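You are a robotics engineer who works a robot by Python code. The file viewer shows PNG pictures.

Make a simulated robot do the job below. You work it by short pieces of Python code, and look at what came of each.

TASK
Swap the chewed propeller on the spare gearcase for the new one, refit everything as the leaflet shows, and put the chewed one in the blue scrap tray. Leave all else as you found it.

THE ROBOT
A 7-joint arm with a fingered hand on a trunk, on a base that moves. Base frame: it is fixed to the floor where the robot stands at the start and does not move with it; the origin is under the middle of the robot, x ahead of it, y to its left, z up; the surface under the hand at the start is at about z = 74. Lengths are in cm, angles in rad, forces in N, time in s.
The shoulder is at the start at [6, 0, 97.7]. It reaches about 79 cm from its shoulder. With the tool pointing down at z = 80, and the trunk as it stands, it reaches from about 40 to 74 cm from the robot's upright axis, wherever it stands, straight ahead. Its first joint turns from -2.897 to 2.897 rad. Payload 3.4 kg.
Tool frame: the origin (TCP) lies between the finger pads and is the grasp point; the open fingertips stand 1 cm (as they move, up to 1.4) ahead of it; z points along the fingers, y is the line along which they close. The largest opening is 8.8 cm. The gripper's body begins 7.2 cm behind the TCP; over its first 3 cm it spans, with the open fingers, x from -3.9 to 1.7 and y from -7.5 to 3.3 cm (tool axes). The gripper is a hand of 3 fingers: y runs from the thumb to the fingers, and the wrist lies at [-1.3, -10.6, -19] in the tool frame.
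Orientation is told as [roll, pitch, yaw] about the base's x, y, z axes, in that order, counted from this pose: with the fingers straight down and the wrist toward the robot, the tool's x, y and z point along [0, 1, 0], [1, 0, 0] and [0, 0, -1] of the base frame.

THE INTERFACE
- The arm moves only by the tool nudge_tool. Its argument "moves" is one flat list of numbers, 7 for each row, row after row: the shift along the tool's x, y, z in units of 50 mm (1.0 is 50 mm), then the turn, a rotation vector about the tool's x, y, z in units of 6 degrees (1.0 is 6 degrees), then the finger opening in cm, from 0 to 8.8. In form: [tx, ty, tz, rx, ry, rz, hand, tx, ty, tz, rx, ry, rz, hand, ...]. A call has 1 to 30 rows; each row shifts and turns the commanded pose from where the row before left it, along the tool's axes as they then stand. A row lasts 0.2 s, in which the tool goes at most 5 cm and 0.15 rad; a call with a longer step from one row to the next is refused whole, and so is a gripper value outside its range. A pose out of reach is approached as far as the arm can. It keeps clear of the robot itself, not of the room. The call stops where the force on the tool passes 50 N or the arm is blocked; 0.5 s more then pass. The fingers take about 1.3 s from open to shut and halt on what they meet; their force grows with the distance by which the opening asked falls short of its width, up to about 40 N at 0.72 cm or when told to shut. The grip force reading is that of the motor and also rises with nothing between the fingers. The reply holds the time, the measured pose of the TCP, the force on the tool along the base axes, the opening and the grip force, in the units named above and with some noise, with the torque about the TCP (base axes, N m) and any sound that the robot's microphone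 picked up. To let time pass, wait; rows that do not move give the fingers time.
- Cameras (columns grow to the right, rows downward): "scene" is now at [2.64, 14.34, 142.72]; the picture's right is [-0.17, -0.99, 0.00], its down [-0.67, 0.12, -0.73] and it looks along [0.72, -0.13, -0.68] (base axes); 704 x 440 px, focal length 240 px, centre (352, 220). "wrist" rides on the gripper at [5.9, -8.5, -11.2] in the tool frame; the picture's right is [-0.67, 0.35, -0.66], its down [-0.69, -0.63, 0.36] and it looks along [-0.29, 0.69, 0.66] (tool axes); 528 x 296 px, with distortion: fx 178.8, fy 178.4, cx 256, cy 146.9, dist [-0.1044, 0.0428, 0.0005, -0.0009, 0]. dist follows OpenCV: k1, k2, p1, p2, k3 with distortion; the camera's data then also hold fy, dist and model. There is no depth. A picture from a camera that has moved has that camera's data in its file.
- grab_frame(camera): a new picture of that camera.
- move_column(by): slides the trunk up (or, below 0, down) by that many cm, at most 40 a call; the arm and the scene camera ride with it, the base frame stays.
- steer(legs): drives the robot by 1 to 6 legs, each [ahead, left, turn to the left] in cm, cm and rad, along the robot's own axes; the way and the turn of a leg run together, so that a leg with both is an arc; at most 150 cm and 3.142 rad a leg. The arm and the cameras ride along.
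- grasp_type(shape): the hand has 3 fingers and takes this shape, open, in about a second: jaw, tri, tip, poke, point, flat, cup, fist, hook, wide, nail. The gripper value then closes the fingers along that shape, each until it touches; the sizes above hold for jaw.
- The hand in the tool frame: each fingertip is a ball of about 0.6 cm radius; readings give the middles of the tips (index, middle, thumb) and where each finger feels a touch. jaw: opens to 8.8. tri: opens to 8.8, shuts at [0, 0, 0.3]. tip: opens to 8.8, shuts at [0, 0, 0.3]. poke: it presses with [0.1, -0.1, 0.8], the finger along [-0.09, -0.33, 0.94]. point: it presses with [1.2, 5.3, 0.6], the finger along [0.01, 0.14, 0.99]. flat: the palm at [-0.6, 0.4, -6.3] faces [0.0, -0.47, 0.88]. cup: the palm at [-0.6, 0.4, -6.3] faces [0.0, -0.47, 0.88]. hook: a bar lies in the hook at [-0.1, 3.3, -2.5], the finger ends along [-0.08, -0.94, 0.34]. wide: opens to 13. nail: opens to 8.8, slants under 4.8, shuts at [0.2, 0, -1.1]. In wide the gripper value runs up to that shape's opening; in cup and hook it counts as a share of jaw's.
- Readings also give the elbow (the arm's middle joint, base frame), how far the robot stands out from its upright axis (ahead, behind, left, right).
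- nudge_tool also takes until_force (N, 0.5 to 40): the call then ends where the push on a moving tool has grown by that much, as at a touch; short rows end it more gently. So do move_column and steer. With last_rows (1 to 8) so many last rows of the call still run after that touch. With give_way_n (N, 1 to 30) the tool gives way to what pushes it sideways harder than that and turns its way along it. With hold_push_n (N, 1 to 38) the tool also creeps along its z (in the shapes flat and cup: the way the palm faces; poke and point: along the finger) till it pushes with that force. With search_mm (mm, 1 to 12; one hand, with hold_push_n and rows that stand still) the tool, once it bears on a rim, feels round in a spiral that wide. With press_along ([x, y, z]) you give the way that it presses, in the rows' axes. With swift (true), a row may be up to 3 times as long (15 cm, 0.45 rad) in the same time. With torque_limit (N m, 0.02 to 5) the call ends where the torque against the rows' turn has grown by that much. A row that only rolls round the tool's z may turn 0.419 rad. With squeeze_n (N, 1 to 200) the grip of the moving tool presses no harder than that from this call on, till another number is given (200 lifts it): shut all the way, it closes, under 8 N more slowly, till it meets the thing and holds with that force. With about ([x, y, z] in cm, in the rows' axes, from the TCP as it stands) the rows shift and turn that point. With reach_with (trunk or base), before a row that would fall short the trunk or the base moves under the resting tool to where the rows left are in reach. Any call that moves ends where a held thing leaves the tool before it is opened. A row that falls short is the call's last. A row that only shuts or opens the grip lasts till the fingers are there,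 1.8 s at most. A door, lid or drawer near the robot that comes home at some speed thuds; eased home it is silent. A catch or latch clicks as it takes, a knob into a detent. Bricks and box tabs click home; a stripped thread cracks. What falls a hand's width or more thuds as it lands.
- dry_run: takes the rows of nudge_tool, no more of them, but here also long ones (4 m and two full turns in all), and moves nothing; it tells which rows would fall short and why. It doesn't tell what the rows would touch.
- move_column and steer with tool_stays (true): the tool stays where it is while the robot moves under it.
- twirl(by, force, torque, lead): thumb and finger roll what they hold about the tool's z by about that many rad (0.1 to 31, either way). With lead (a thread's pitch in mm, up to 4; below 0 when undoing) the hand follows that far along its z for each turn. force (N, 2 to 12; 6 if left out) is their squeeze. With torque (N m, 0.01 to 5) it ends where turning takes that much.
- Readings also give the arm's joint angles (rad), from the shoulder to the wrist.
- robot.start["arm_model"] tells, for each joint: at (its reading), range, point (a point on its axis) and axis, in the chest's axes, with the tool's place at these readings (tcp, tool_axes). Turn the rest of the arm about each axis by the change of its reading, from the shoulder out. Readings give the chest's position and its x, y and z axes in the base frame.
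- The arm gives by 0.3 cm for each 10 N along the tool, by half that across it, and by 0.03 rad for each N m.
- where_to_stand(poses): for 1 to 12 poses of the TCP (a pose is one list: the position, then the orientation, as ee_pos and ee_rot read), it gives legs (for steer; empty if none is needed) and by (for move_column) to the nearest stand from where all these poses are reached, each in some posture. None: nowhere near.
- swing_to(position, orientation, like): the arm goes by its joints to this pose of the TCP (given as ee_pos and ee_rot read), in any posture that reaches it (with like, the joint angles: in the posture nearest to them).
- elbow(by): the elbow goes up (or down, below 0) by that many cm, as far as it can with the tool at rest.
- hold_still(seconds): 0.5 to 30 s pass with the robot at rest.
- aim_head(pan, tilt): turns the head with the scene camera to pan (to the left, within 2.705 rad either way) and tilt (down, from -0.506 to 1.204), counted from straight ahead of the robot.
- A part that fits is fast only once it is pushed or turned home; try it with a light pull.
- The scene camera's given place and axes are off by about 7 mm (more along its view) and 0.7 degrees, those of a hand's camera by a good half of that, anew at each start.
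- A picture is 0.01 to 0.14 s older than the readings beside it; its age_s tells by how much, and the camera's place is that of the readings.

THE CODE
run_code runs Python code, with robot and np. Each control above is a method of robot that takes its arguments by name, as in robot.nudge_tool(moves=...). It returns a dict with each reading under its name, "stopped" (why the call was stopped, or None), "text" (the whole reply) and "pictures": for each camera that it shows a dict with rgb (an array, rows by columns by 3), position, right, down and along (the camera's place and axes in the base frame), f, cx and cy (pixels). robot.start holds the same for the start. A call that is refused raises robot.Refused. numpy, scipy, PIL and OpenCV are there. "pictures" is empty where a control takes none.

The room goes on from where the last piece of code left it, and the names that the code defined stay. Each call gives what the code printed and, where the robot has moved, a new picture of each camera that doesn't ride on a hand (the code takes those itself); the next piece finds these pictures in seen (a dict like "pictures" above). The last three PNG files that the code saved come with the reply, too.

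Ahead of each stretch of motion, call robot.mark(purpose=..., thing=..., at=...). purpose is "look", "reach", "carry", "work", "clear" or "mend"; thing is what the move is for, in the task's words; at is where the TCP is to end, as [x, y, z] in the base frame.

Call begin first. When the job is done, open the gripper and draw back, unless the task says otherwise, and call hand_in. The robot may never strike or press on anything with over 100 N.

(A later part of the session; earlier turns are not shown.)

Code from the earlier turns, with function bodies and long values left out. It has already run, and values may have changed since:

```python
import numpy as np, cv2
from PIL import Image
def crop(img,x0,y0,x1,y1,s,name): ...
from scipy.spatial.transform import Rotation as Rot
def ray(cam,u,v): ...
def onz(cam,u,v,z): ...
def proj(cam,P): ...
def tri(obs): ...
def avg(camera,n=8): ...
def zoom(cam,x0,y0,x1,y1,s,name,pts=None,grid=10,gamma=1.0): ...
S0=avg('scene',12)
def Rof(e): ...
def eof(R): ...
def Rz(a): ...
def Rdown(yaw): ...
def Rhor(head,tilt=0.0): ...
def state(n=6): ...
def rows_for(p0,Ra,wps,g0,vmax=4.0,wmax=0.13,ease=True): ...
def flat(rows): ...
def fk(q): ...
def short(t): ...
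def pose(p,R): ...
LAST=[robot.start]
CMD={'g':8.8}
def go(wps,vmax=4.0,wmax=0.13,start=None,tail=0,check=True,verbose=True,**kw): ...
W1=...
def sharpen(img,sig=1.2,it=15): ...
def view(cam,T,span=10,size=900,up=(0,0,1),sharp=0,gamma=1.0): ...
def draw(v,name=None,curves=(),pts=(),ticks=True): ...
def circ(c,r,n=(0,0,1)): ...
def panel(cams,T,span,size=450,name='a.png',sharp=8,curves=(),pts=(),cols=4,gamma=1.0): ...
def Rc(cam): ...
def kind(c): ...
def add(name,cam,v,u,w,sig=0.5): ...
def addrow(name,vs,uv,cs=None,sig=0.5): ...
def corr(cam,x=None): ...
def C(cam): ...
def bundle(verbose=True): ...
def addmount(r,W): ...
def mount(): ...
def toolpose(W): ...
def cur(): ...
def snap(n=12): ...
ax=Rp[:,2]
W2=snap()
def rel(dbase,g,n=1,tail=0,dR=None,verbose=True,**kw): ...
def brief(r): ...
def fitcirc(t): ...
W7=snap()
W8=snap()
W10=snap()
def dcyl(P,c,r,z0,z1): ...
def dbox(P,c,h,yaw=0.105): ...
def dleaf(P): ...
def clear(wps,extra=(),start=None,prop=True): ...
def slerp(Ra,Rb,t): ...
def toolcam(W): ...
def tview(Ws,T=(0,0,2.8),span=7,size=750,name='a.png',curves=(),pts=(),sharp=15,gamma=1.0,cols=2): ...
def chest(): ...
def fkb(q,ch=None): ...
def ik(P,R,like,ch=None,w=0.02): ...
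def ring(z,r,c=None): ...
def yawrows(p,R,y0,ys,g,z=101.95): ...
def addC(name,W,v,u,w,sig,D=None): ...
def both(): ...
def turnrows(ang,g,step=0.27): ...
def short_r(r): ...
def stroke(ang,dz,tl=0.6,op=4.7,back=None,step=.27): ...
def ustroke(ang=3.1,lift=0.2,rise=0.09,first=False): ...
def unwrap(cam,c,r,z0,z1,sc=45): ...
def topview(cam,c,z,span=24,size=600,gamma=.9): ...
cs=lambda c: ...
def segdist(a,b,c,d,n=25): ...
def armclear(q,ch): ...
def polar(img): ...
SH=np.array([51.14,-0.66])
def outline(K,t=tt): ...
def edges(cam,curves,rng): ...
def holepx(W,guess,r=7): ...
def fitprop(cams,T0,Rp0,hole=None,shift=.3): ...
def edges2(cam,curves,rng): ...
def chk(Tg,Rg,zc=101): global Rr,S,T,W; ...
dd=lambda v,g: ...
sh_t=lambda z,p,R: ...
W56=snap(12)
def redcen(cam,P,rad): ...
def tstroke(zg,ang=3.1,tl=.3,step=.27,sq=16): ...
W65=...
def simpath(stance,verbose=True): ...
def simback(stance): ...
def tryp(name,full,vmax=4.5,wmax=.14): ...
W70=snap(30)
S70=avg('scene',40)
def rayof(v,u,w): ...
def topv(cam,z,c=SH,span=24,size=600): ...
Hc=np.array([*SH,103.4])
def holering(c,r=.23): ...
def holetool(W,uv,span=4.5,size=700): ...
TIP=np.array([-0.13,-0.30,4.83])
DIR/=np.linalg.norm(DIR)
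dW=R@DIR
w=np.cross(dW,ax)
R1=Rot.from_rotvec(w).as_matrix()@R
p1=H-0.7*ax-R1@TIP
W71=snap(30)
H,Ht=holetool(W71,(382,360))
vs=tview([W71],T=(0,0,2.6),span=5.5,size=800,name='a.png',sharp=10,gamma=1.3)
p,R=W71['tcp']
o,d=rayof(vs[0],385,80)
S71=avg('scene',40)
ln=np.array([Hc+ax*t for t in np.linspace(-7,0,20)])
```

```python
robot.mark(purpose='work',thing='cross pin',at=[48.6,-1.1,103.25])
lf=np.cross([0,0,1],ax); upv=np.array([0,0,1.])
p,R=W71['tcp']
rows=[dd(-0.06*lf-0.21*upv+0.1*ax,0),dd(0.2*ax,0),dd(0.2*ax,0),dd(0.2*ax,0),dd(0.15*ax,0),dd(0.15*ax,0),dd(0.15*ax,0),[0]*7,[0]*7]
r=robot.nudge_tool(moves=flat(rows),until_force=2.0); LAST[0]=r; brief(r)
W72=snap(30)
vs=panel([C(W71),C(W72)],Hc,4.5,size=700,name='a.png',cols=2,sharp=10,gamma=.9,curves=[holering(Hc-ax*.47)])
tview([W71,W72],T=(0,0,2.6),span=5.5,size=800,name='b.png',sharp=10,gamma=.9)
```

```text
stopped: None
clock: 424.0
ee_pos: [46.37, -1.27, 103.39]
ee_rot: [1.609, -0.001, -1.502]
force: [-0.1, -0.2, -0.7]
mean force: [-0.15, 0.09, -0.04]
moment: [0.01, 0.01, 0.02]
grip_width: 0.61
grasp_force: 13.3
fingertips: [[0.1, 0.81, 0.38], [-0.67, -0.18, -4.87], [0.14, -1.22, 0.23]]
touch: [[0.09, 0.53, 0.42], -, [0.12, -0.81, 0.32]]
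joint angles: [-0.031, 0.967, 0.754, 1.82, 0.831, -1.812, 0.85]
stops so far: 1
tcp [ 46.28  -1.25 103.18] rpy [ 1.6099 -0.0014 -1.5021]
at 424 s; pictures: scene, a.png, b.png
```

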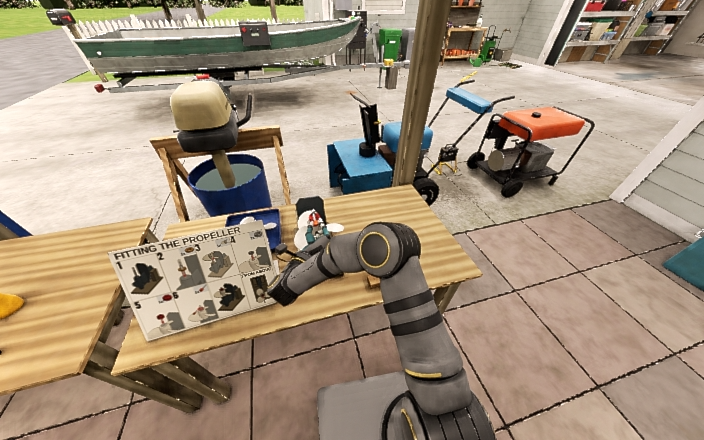

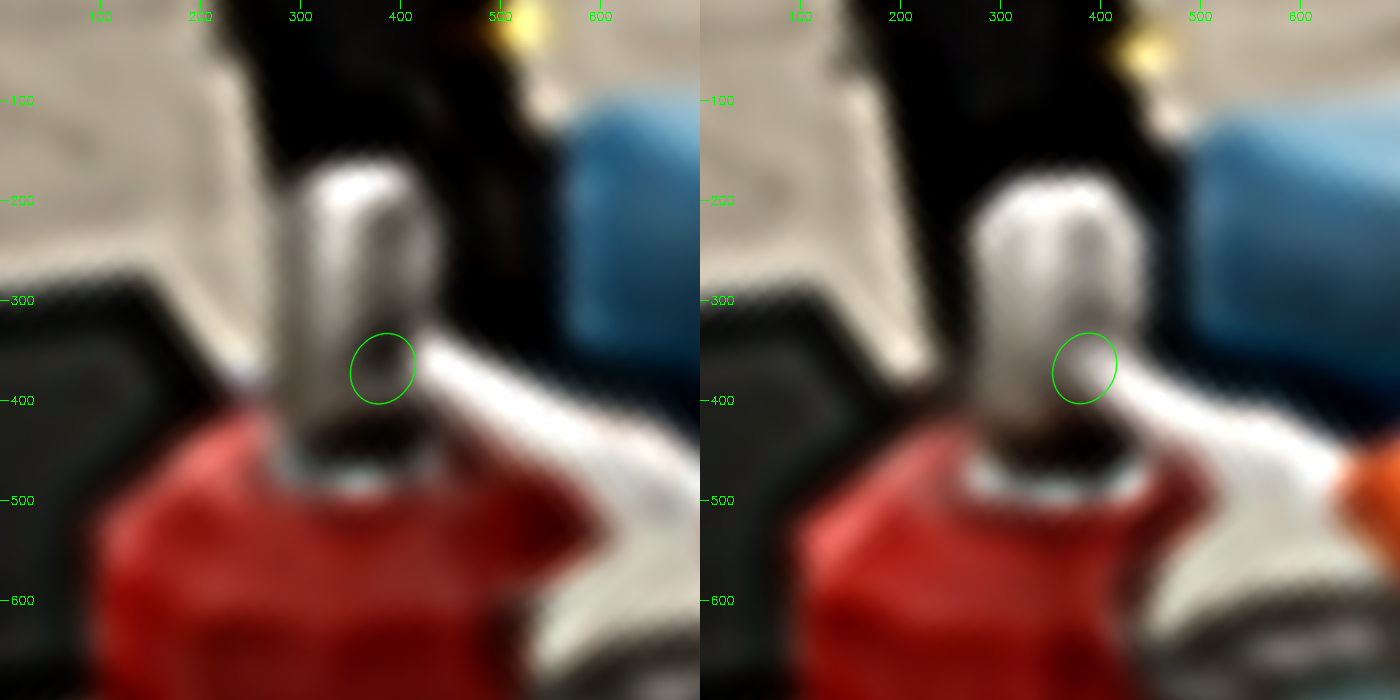

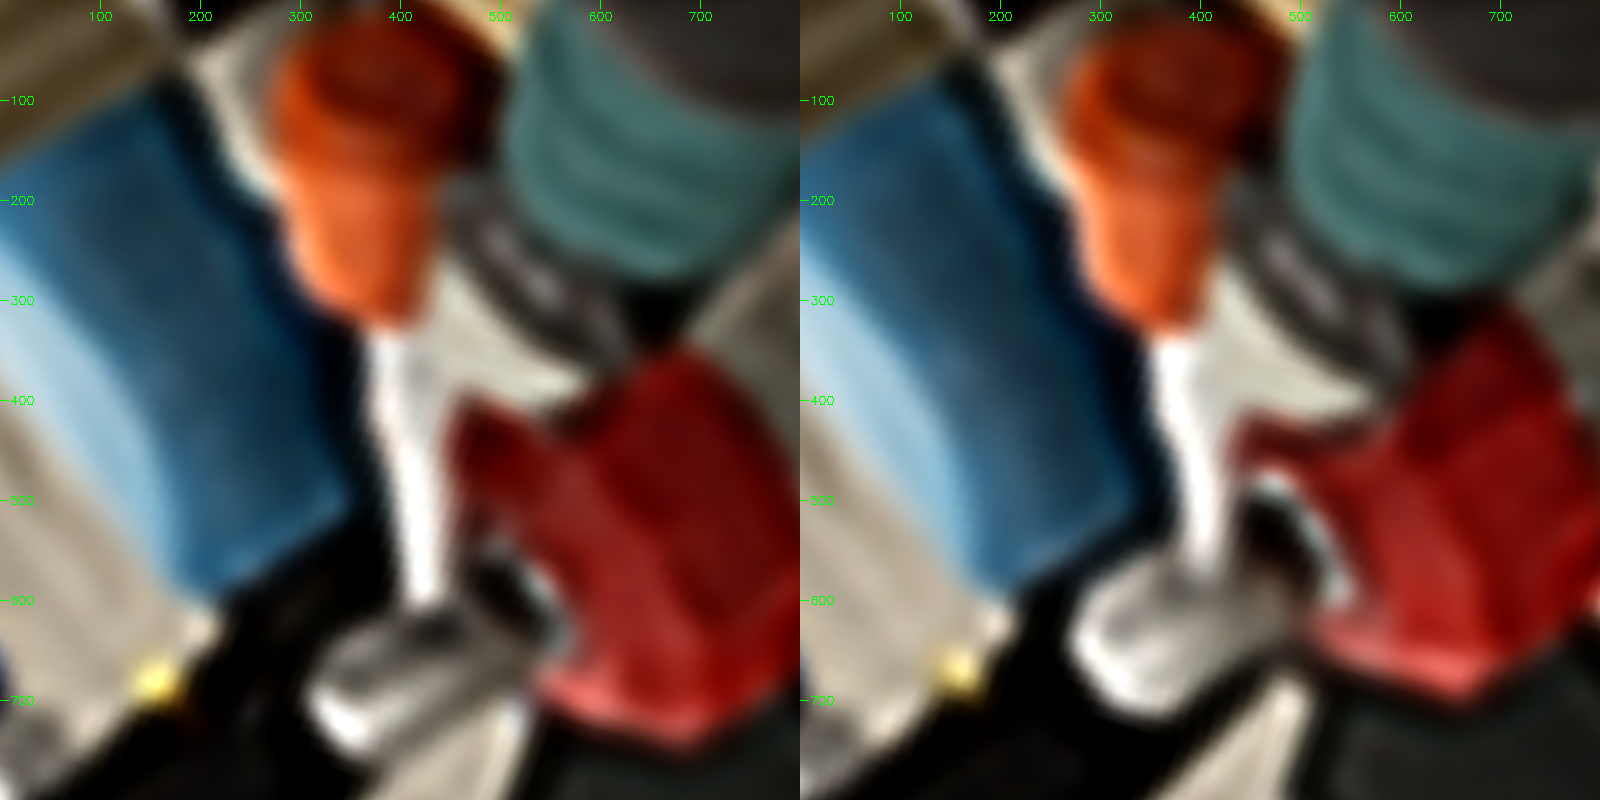

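```python
p,R=both()
rows=[dd(0.25*ax,0) for i in range(7)]+[[0]*7]*2
r=robot.nudge_tool(moves=flat(rows),until_force=6.0); LAST[0]=r; brief(r)
W73=snap(30)
vs=panel([C(W1),C(W2),C(W8),C(W73)],Hc-ax*1.0,8,size=700,name='a.png',cols=2,sharp=10,gamma=.9,pts=[Hc-ax*3.75,Hc+ax*1.8])
tview([W72,W73],T=(0,0,2.6),span=5.5,size=800,name='b.png',sharp=10,gamma=.9)
```

```text
stopped: stopped in row 8: the force on the tool changed by as much as was asked; the commanded pose now lies on the row's line, as far along as the tool got
clock: 426.1
ee_pos: [47.66, -1.22, 103.15]
ee_rot: [1.61, -0.001, -1.502]
force: [-1.1, -0.7, -0.6]
moment: [-0.04, 0.0, 0.01]
grip_width: 0.62
grasp_force: 13.1
fingertips: [[0.1, 0.81, 0.38], [-0.67, -0.18, -4.87], [0.14, -1.22, 0.23]]
touch: [[0.12, 0.55, 0.38], -, [0.04, -0.8, 0.34]]
joint angles: [-0.04, 0.984, 0.738, 1.768, 0.817, -1.782, 0.831]
stops so far: 1
stopped in row 8: the force on the tool changed by as much as was asked; the commanded pose now lies on the row's line, as far along as the tool got
tcp [ 47.63  -1.14 103.21] rpy [ 1.6128 -0.001  -1.5013]
at 426 s; pictures: scene, a.png, b.png
```

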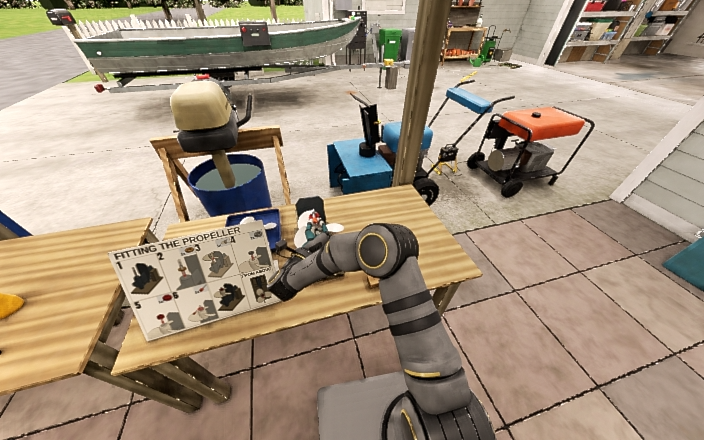

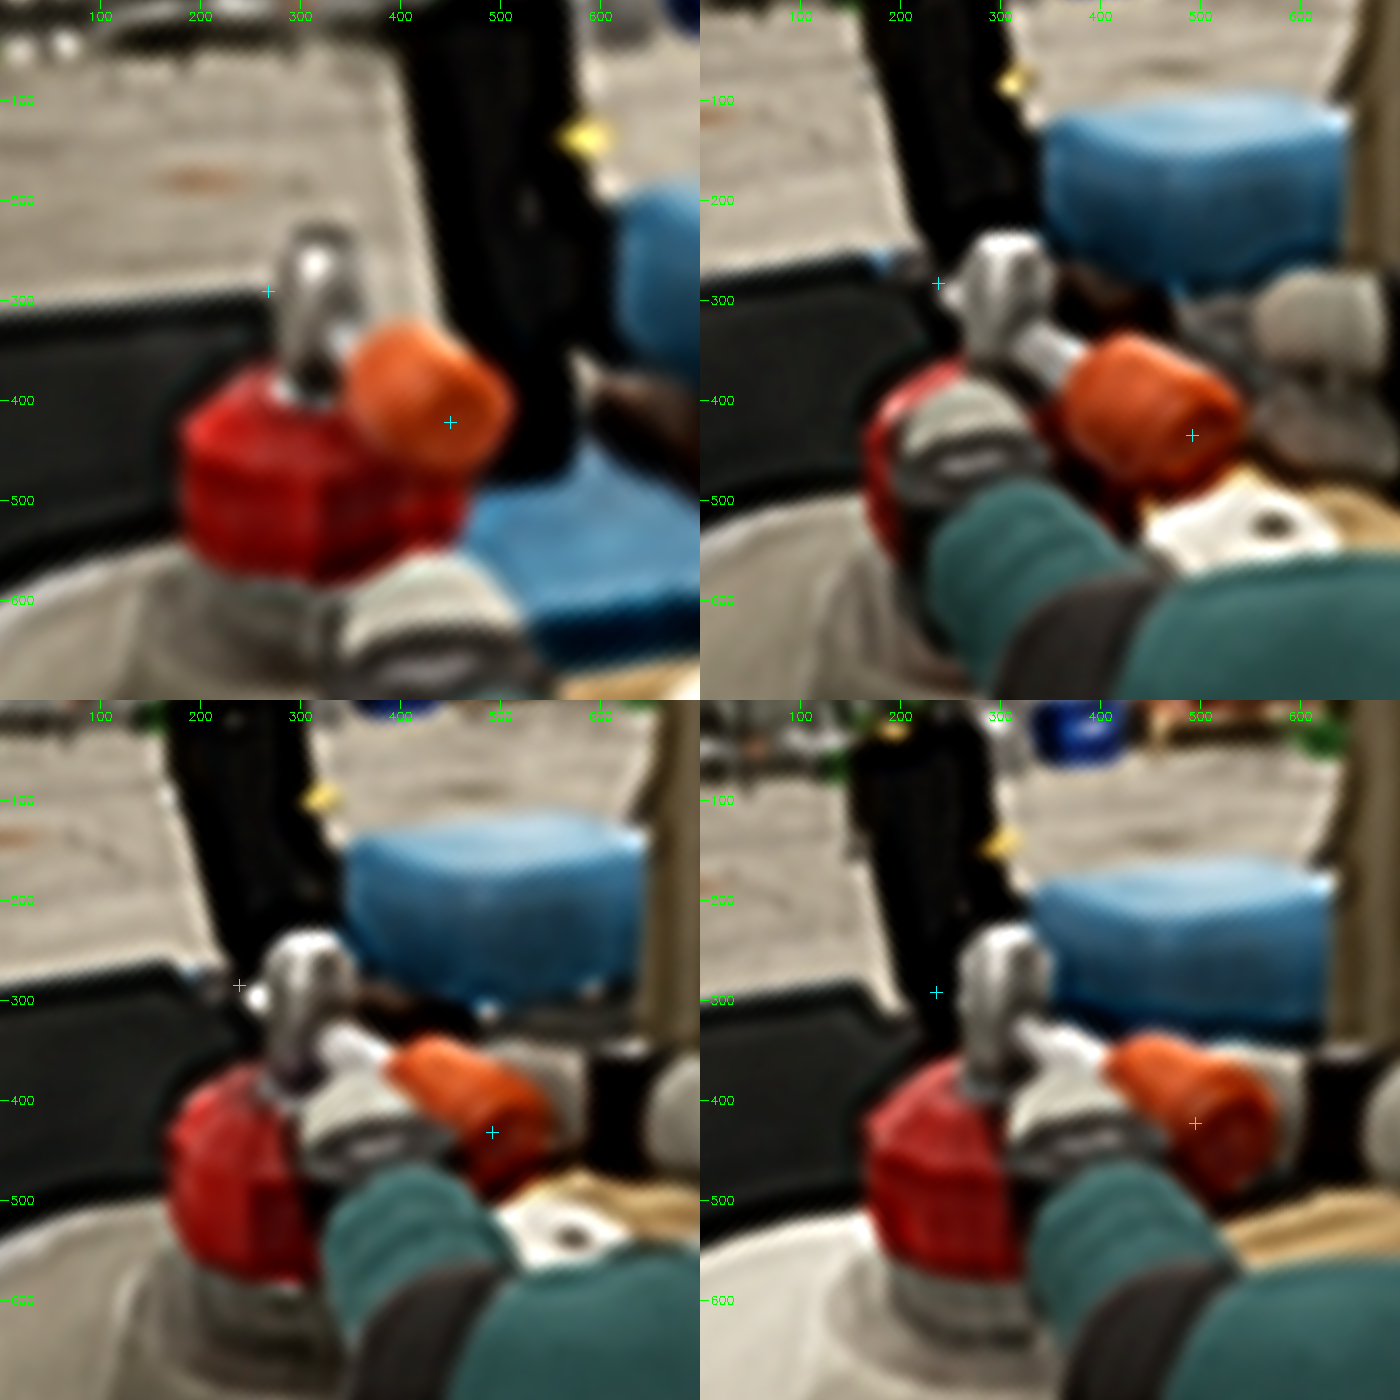

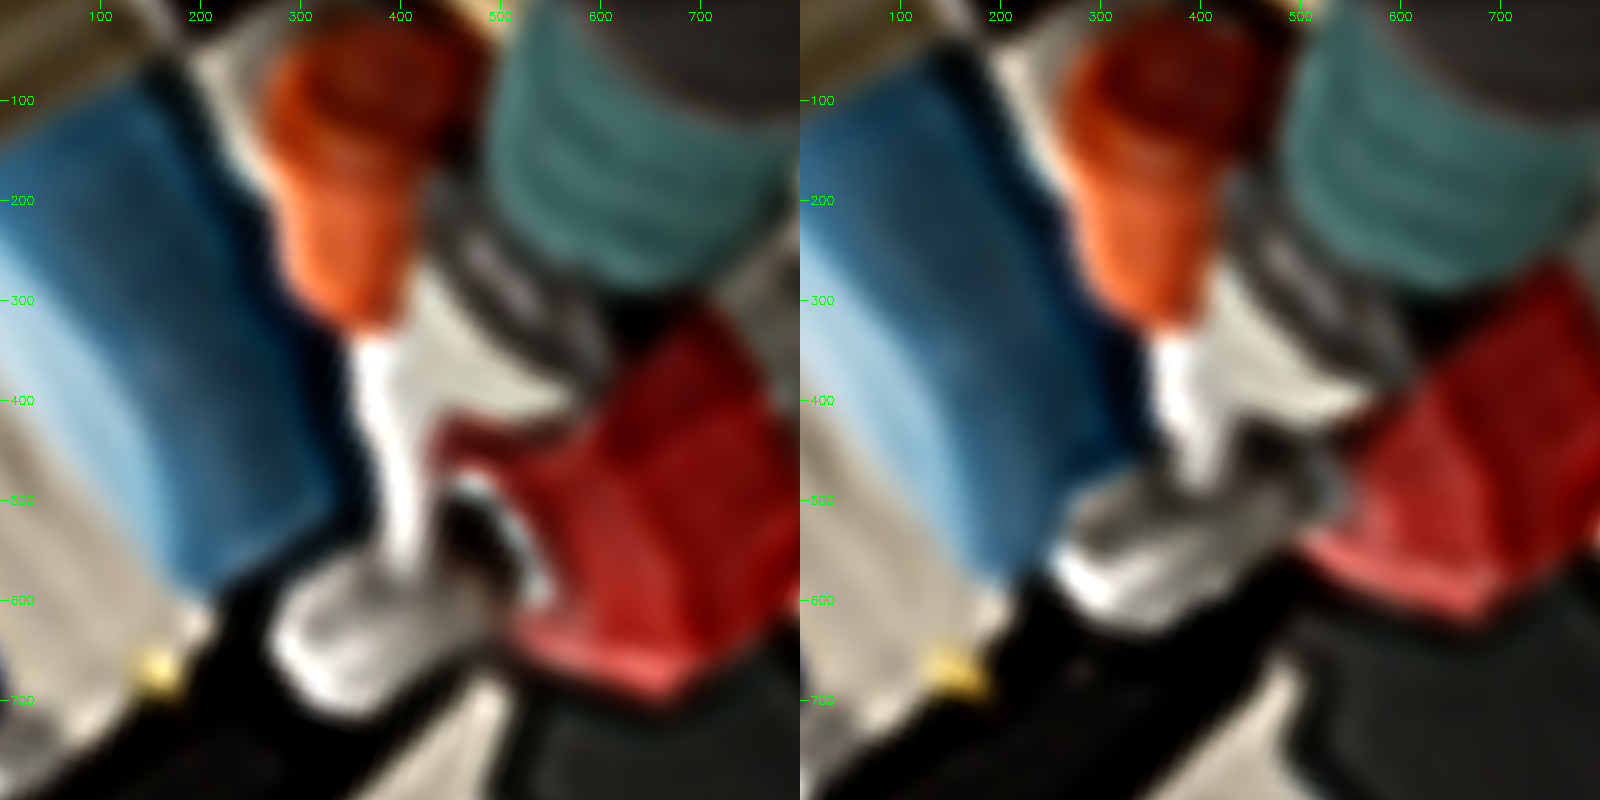

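```python
p,R=both()
rows=[dd(0.15*ax,0) for i in range(7)]+[[0]*7]*3
r=robot.nudge_tool(moves=flat(rows),until_force=14.0); LAST[0]=r; brief(r)
W74=snap(30)
vs=panel([C(W2),C(W8),C(W73),C(W74)],Hc-ax*1.0,8,size=700,name='a.png',cols=2,sharp=10,gamma=.9,pts=[Hc-ax*3.75,Hc+ax*1.8])
tview([W73,W74],T=(0,0,2.6),span=5.5,size=800,name='b.png',sharp=10,gamma=.9)
```

```text
stopped: None
clock: 428.3
ee_pos: [48.43, -1.02, 103.22]
ee_rot: [1.61, -0.001, -1.503]
force: [-8.9, -0.7, -0.3]
mean force: [-8.19, -1.72, -0.07]
moment: [0.01, -0.04, 0.0]
grip_width: 0.64
grasp_force: 13.2
fingertips: [[0.1, 0.81, 0.38], [-0.67, -0.18, -4.87], [0.14, -1.22, 0.23]]
touch: [[0.11, 0.49, 0.42], -, [0.13, -0.88, 0.35]]
joint angles: [-0.049, 1.0, 0.73, 1.73, 0.81, -1.765, 0.817]
heard: snap
stops so far: 1
tcp [ 48.38  -0.99 103.14] rpy [ 1.6111 -0.0021 -1.5022]
at 428 s; pictures: scene, a.png, b.png
```

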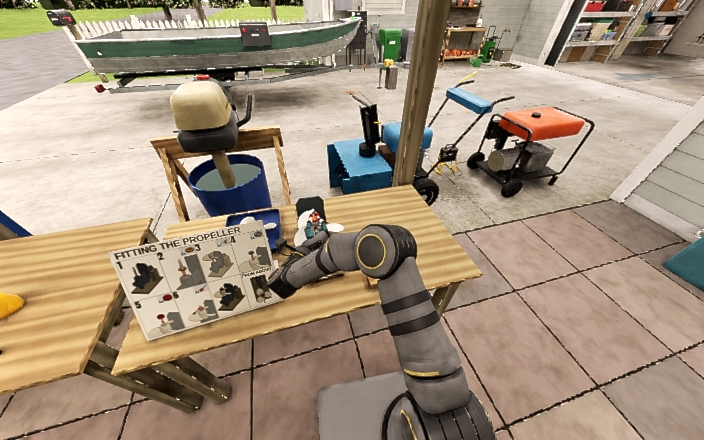

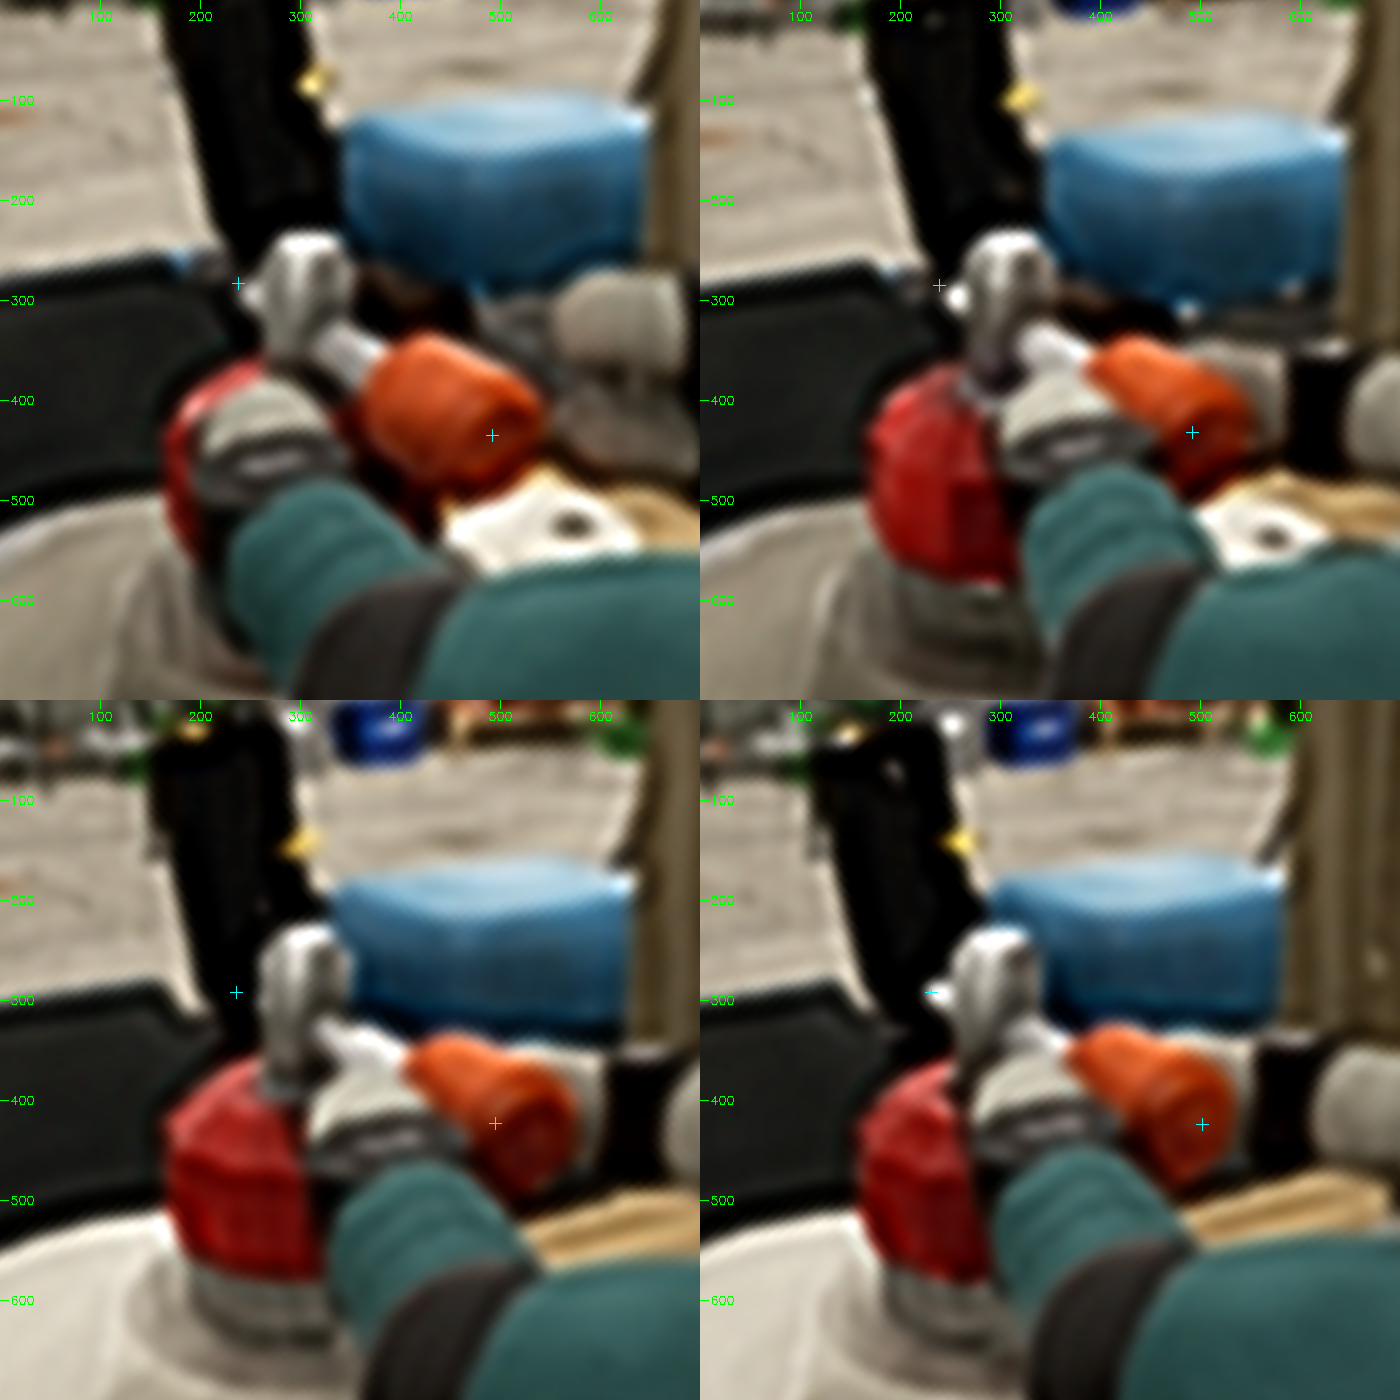

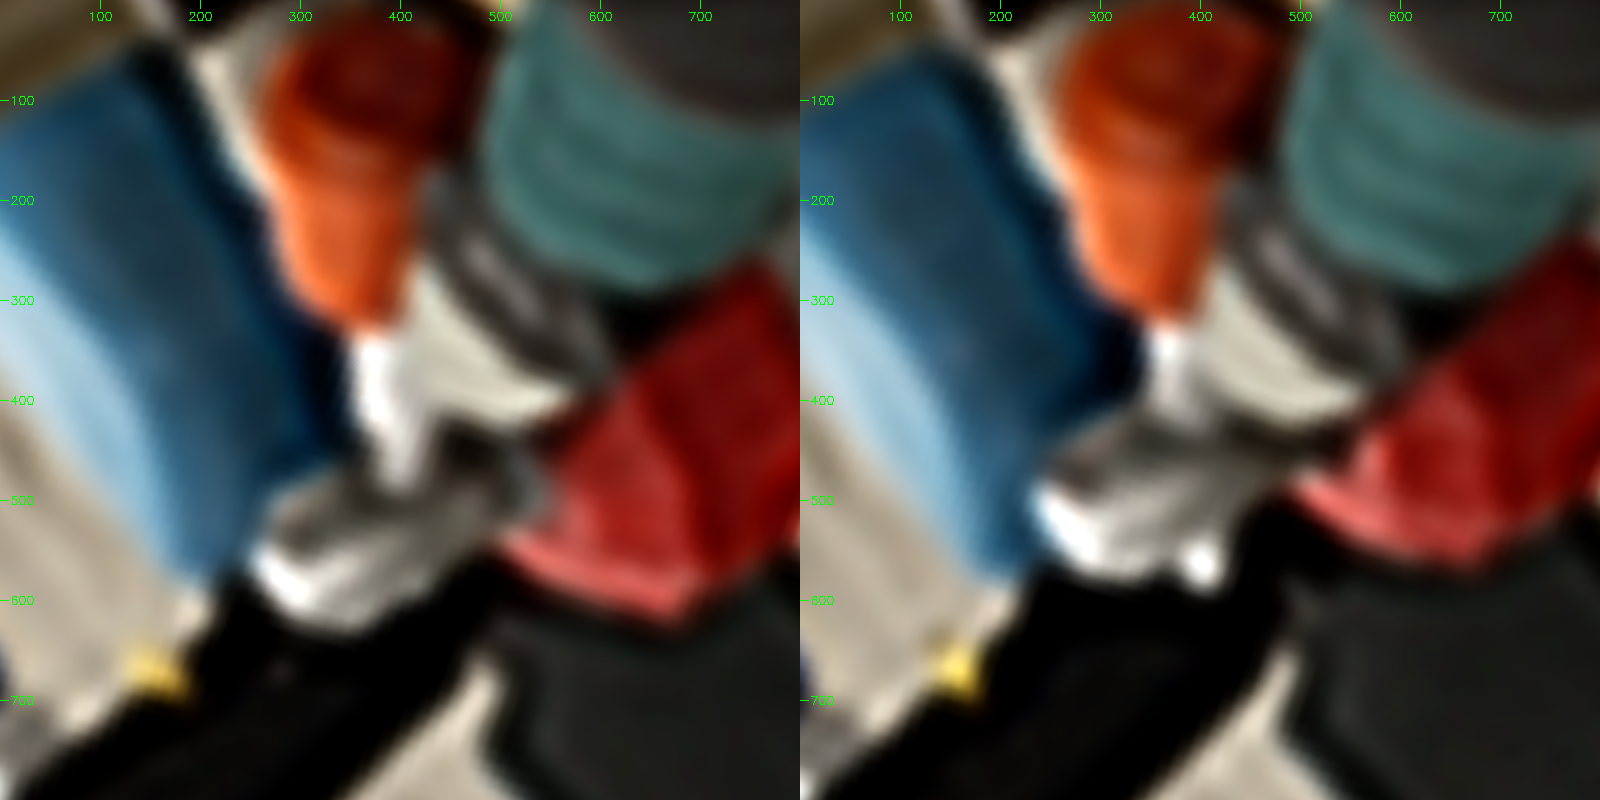

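```python
p,R=both()
END=np.array([39.5,-6.0,109.0]); Rend=Rhor(np.radians(14),0.25)
robot.mark(purpose='clear',thing='cross pin',at=END.tolist())
p0=p-0.2*ax
wps=[(p0-ax*3.5+[0,0,.4],R,4.5),(END,Rend,7.0)]
clear(wps,start=(p0,R))
rows=[dd(-0.2*ax,0),[0]*6+[3.2]]+rows_for(p0,R,wps,3.2,vmax=2.5,wmax=.08)
t=robot.dry_run(moves=flat(rows))['text']; print(len(rows),t)
if t.startswith('every'):
    r=robot.nudge_tool(moves=flat(rows)); LAST[0]=r; CMD['g']=7.0; brief(r)
    W75=snap(30); S75=avg('scene',30)
    vs=panel([C(W1),C(W75)],Hc-ax*1.0-[0,0,1],10,size=700,name='a.png',cols=2,sharp=10,gamma=.9,pts=[Hc-ax*3.75,Hc+ax*1.8])
    vs=panel([C(W1),C(W75)],[*SH,96],26,size=700,name='b.png',cols=2,sharp=6,gamma=.9)
    panel([C(S0),C(S75)],[56,2,84],75,size=800,name='c.png',cols=2)
```

```text
{'case': (6.3, 5, '0/8'), 'plate': (12.3, 0, '0/8'), 'table': (21.7, 9, '0/8'), 'leaf': (5.0, 8, '0/8'), 'prop': (0.5, 5, '0/8')}
9 every row is in reach
fingertips at the last pose, as now bent (base frame): [[40.4, -6.7, 109.0], [35.0, -7.0, 109.5], [39.8, -4.8, 109.0]]
stopped: None
clock: 431.6
ee_pos: [39.88, -6.04, 108.78]
ee_rot: [1.32, 0.0, -1.325]
force: [0.3, 0.2, -0.1]
moment: [-0.02, 0.0, 0.0]
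grip_width: 7.23
grasp_force: 0.1
fingertips: [[0.01, 4.12, 0.38], [-0.73, -0.39, -4.05], [0.04, -4.18, 0.28]]
joint angles: [0.422, 0.284, 1.065, 2.344, 1.136, -1.274, 0.705]
stops so far: 1
tcp [ 39.75  -5.87 108.75] rpy [ 1.3182  0.0015 -1.3244]
at 432 s; pictures: scene, a.png, b.png, c.png
```

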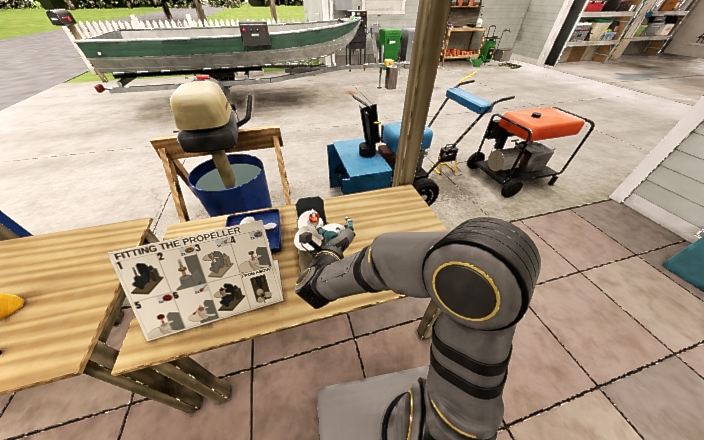

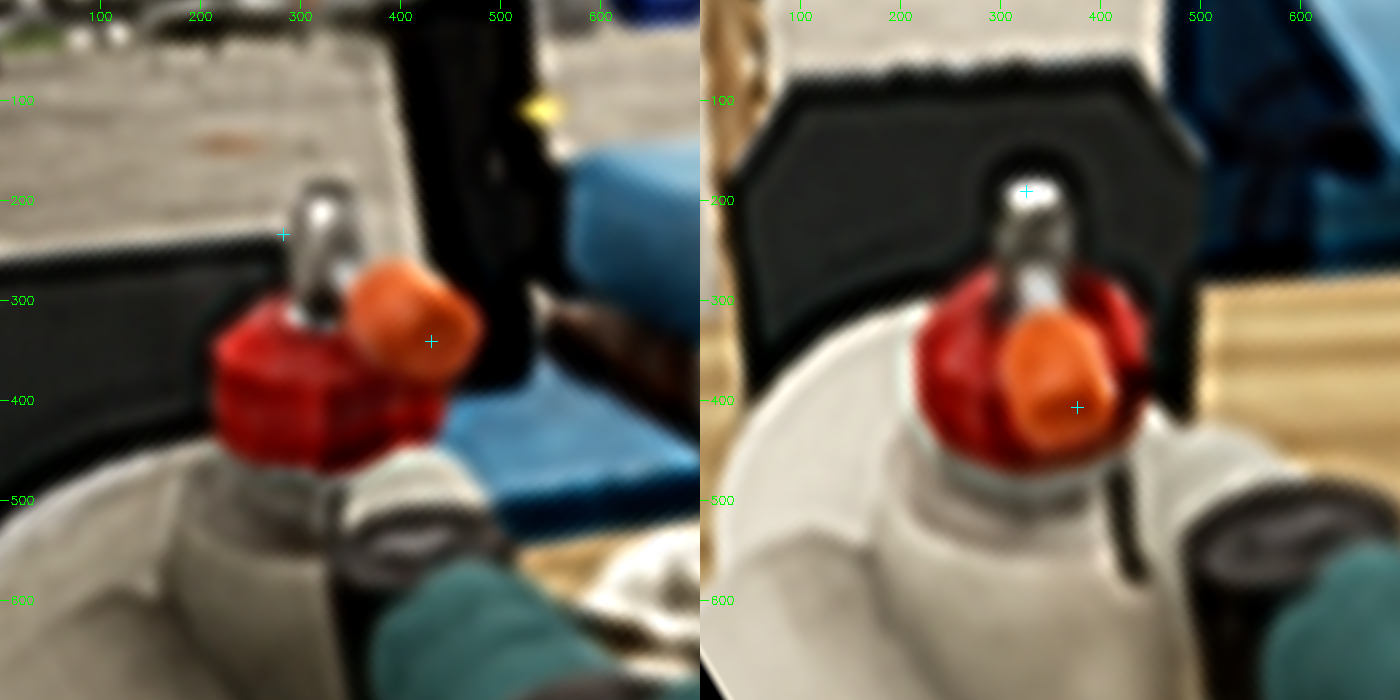

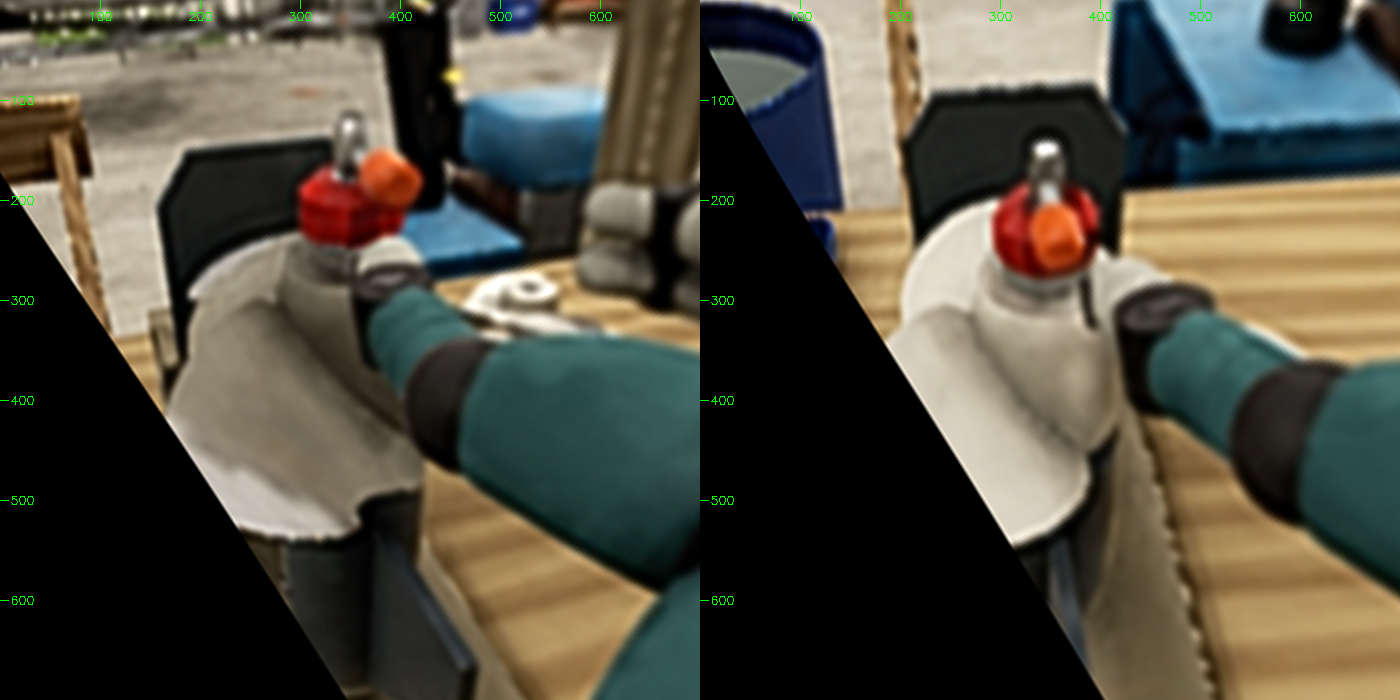

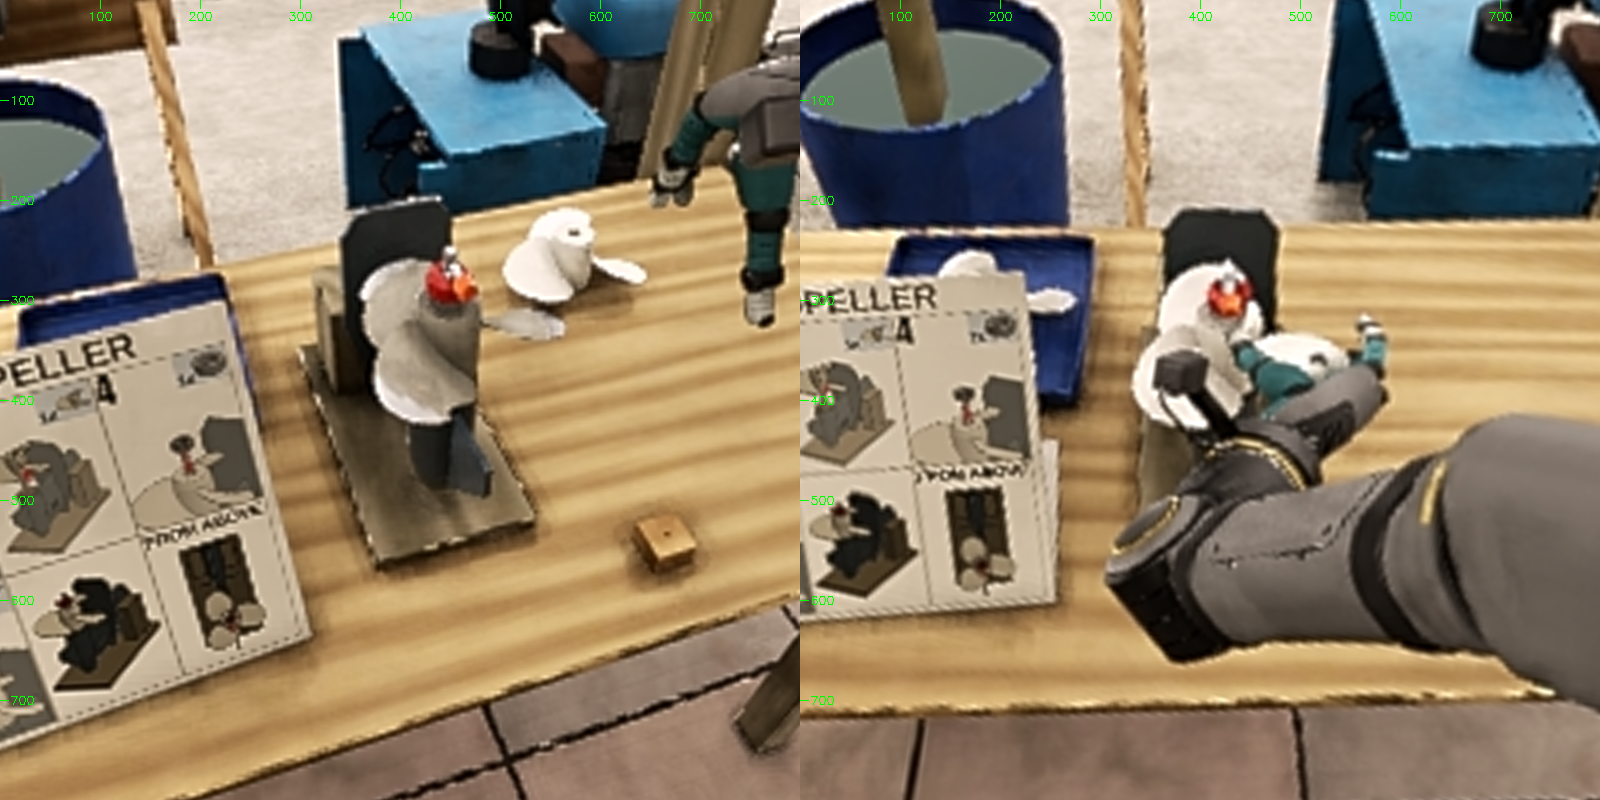

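Request:
hand_in()

```text
Handed in.
```

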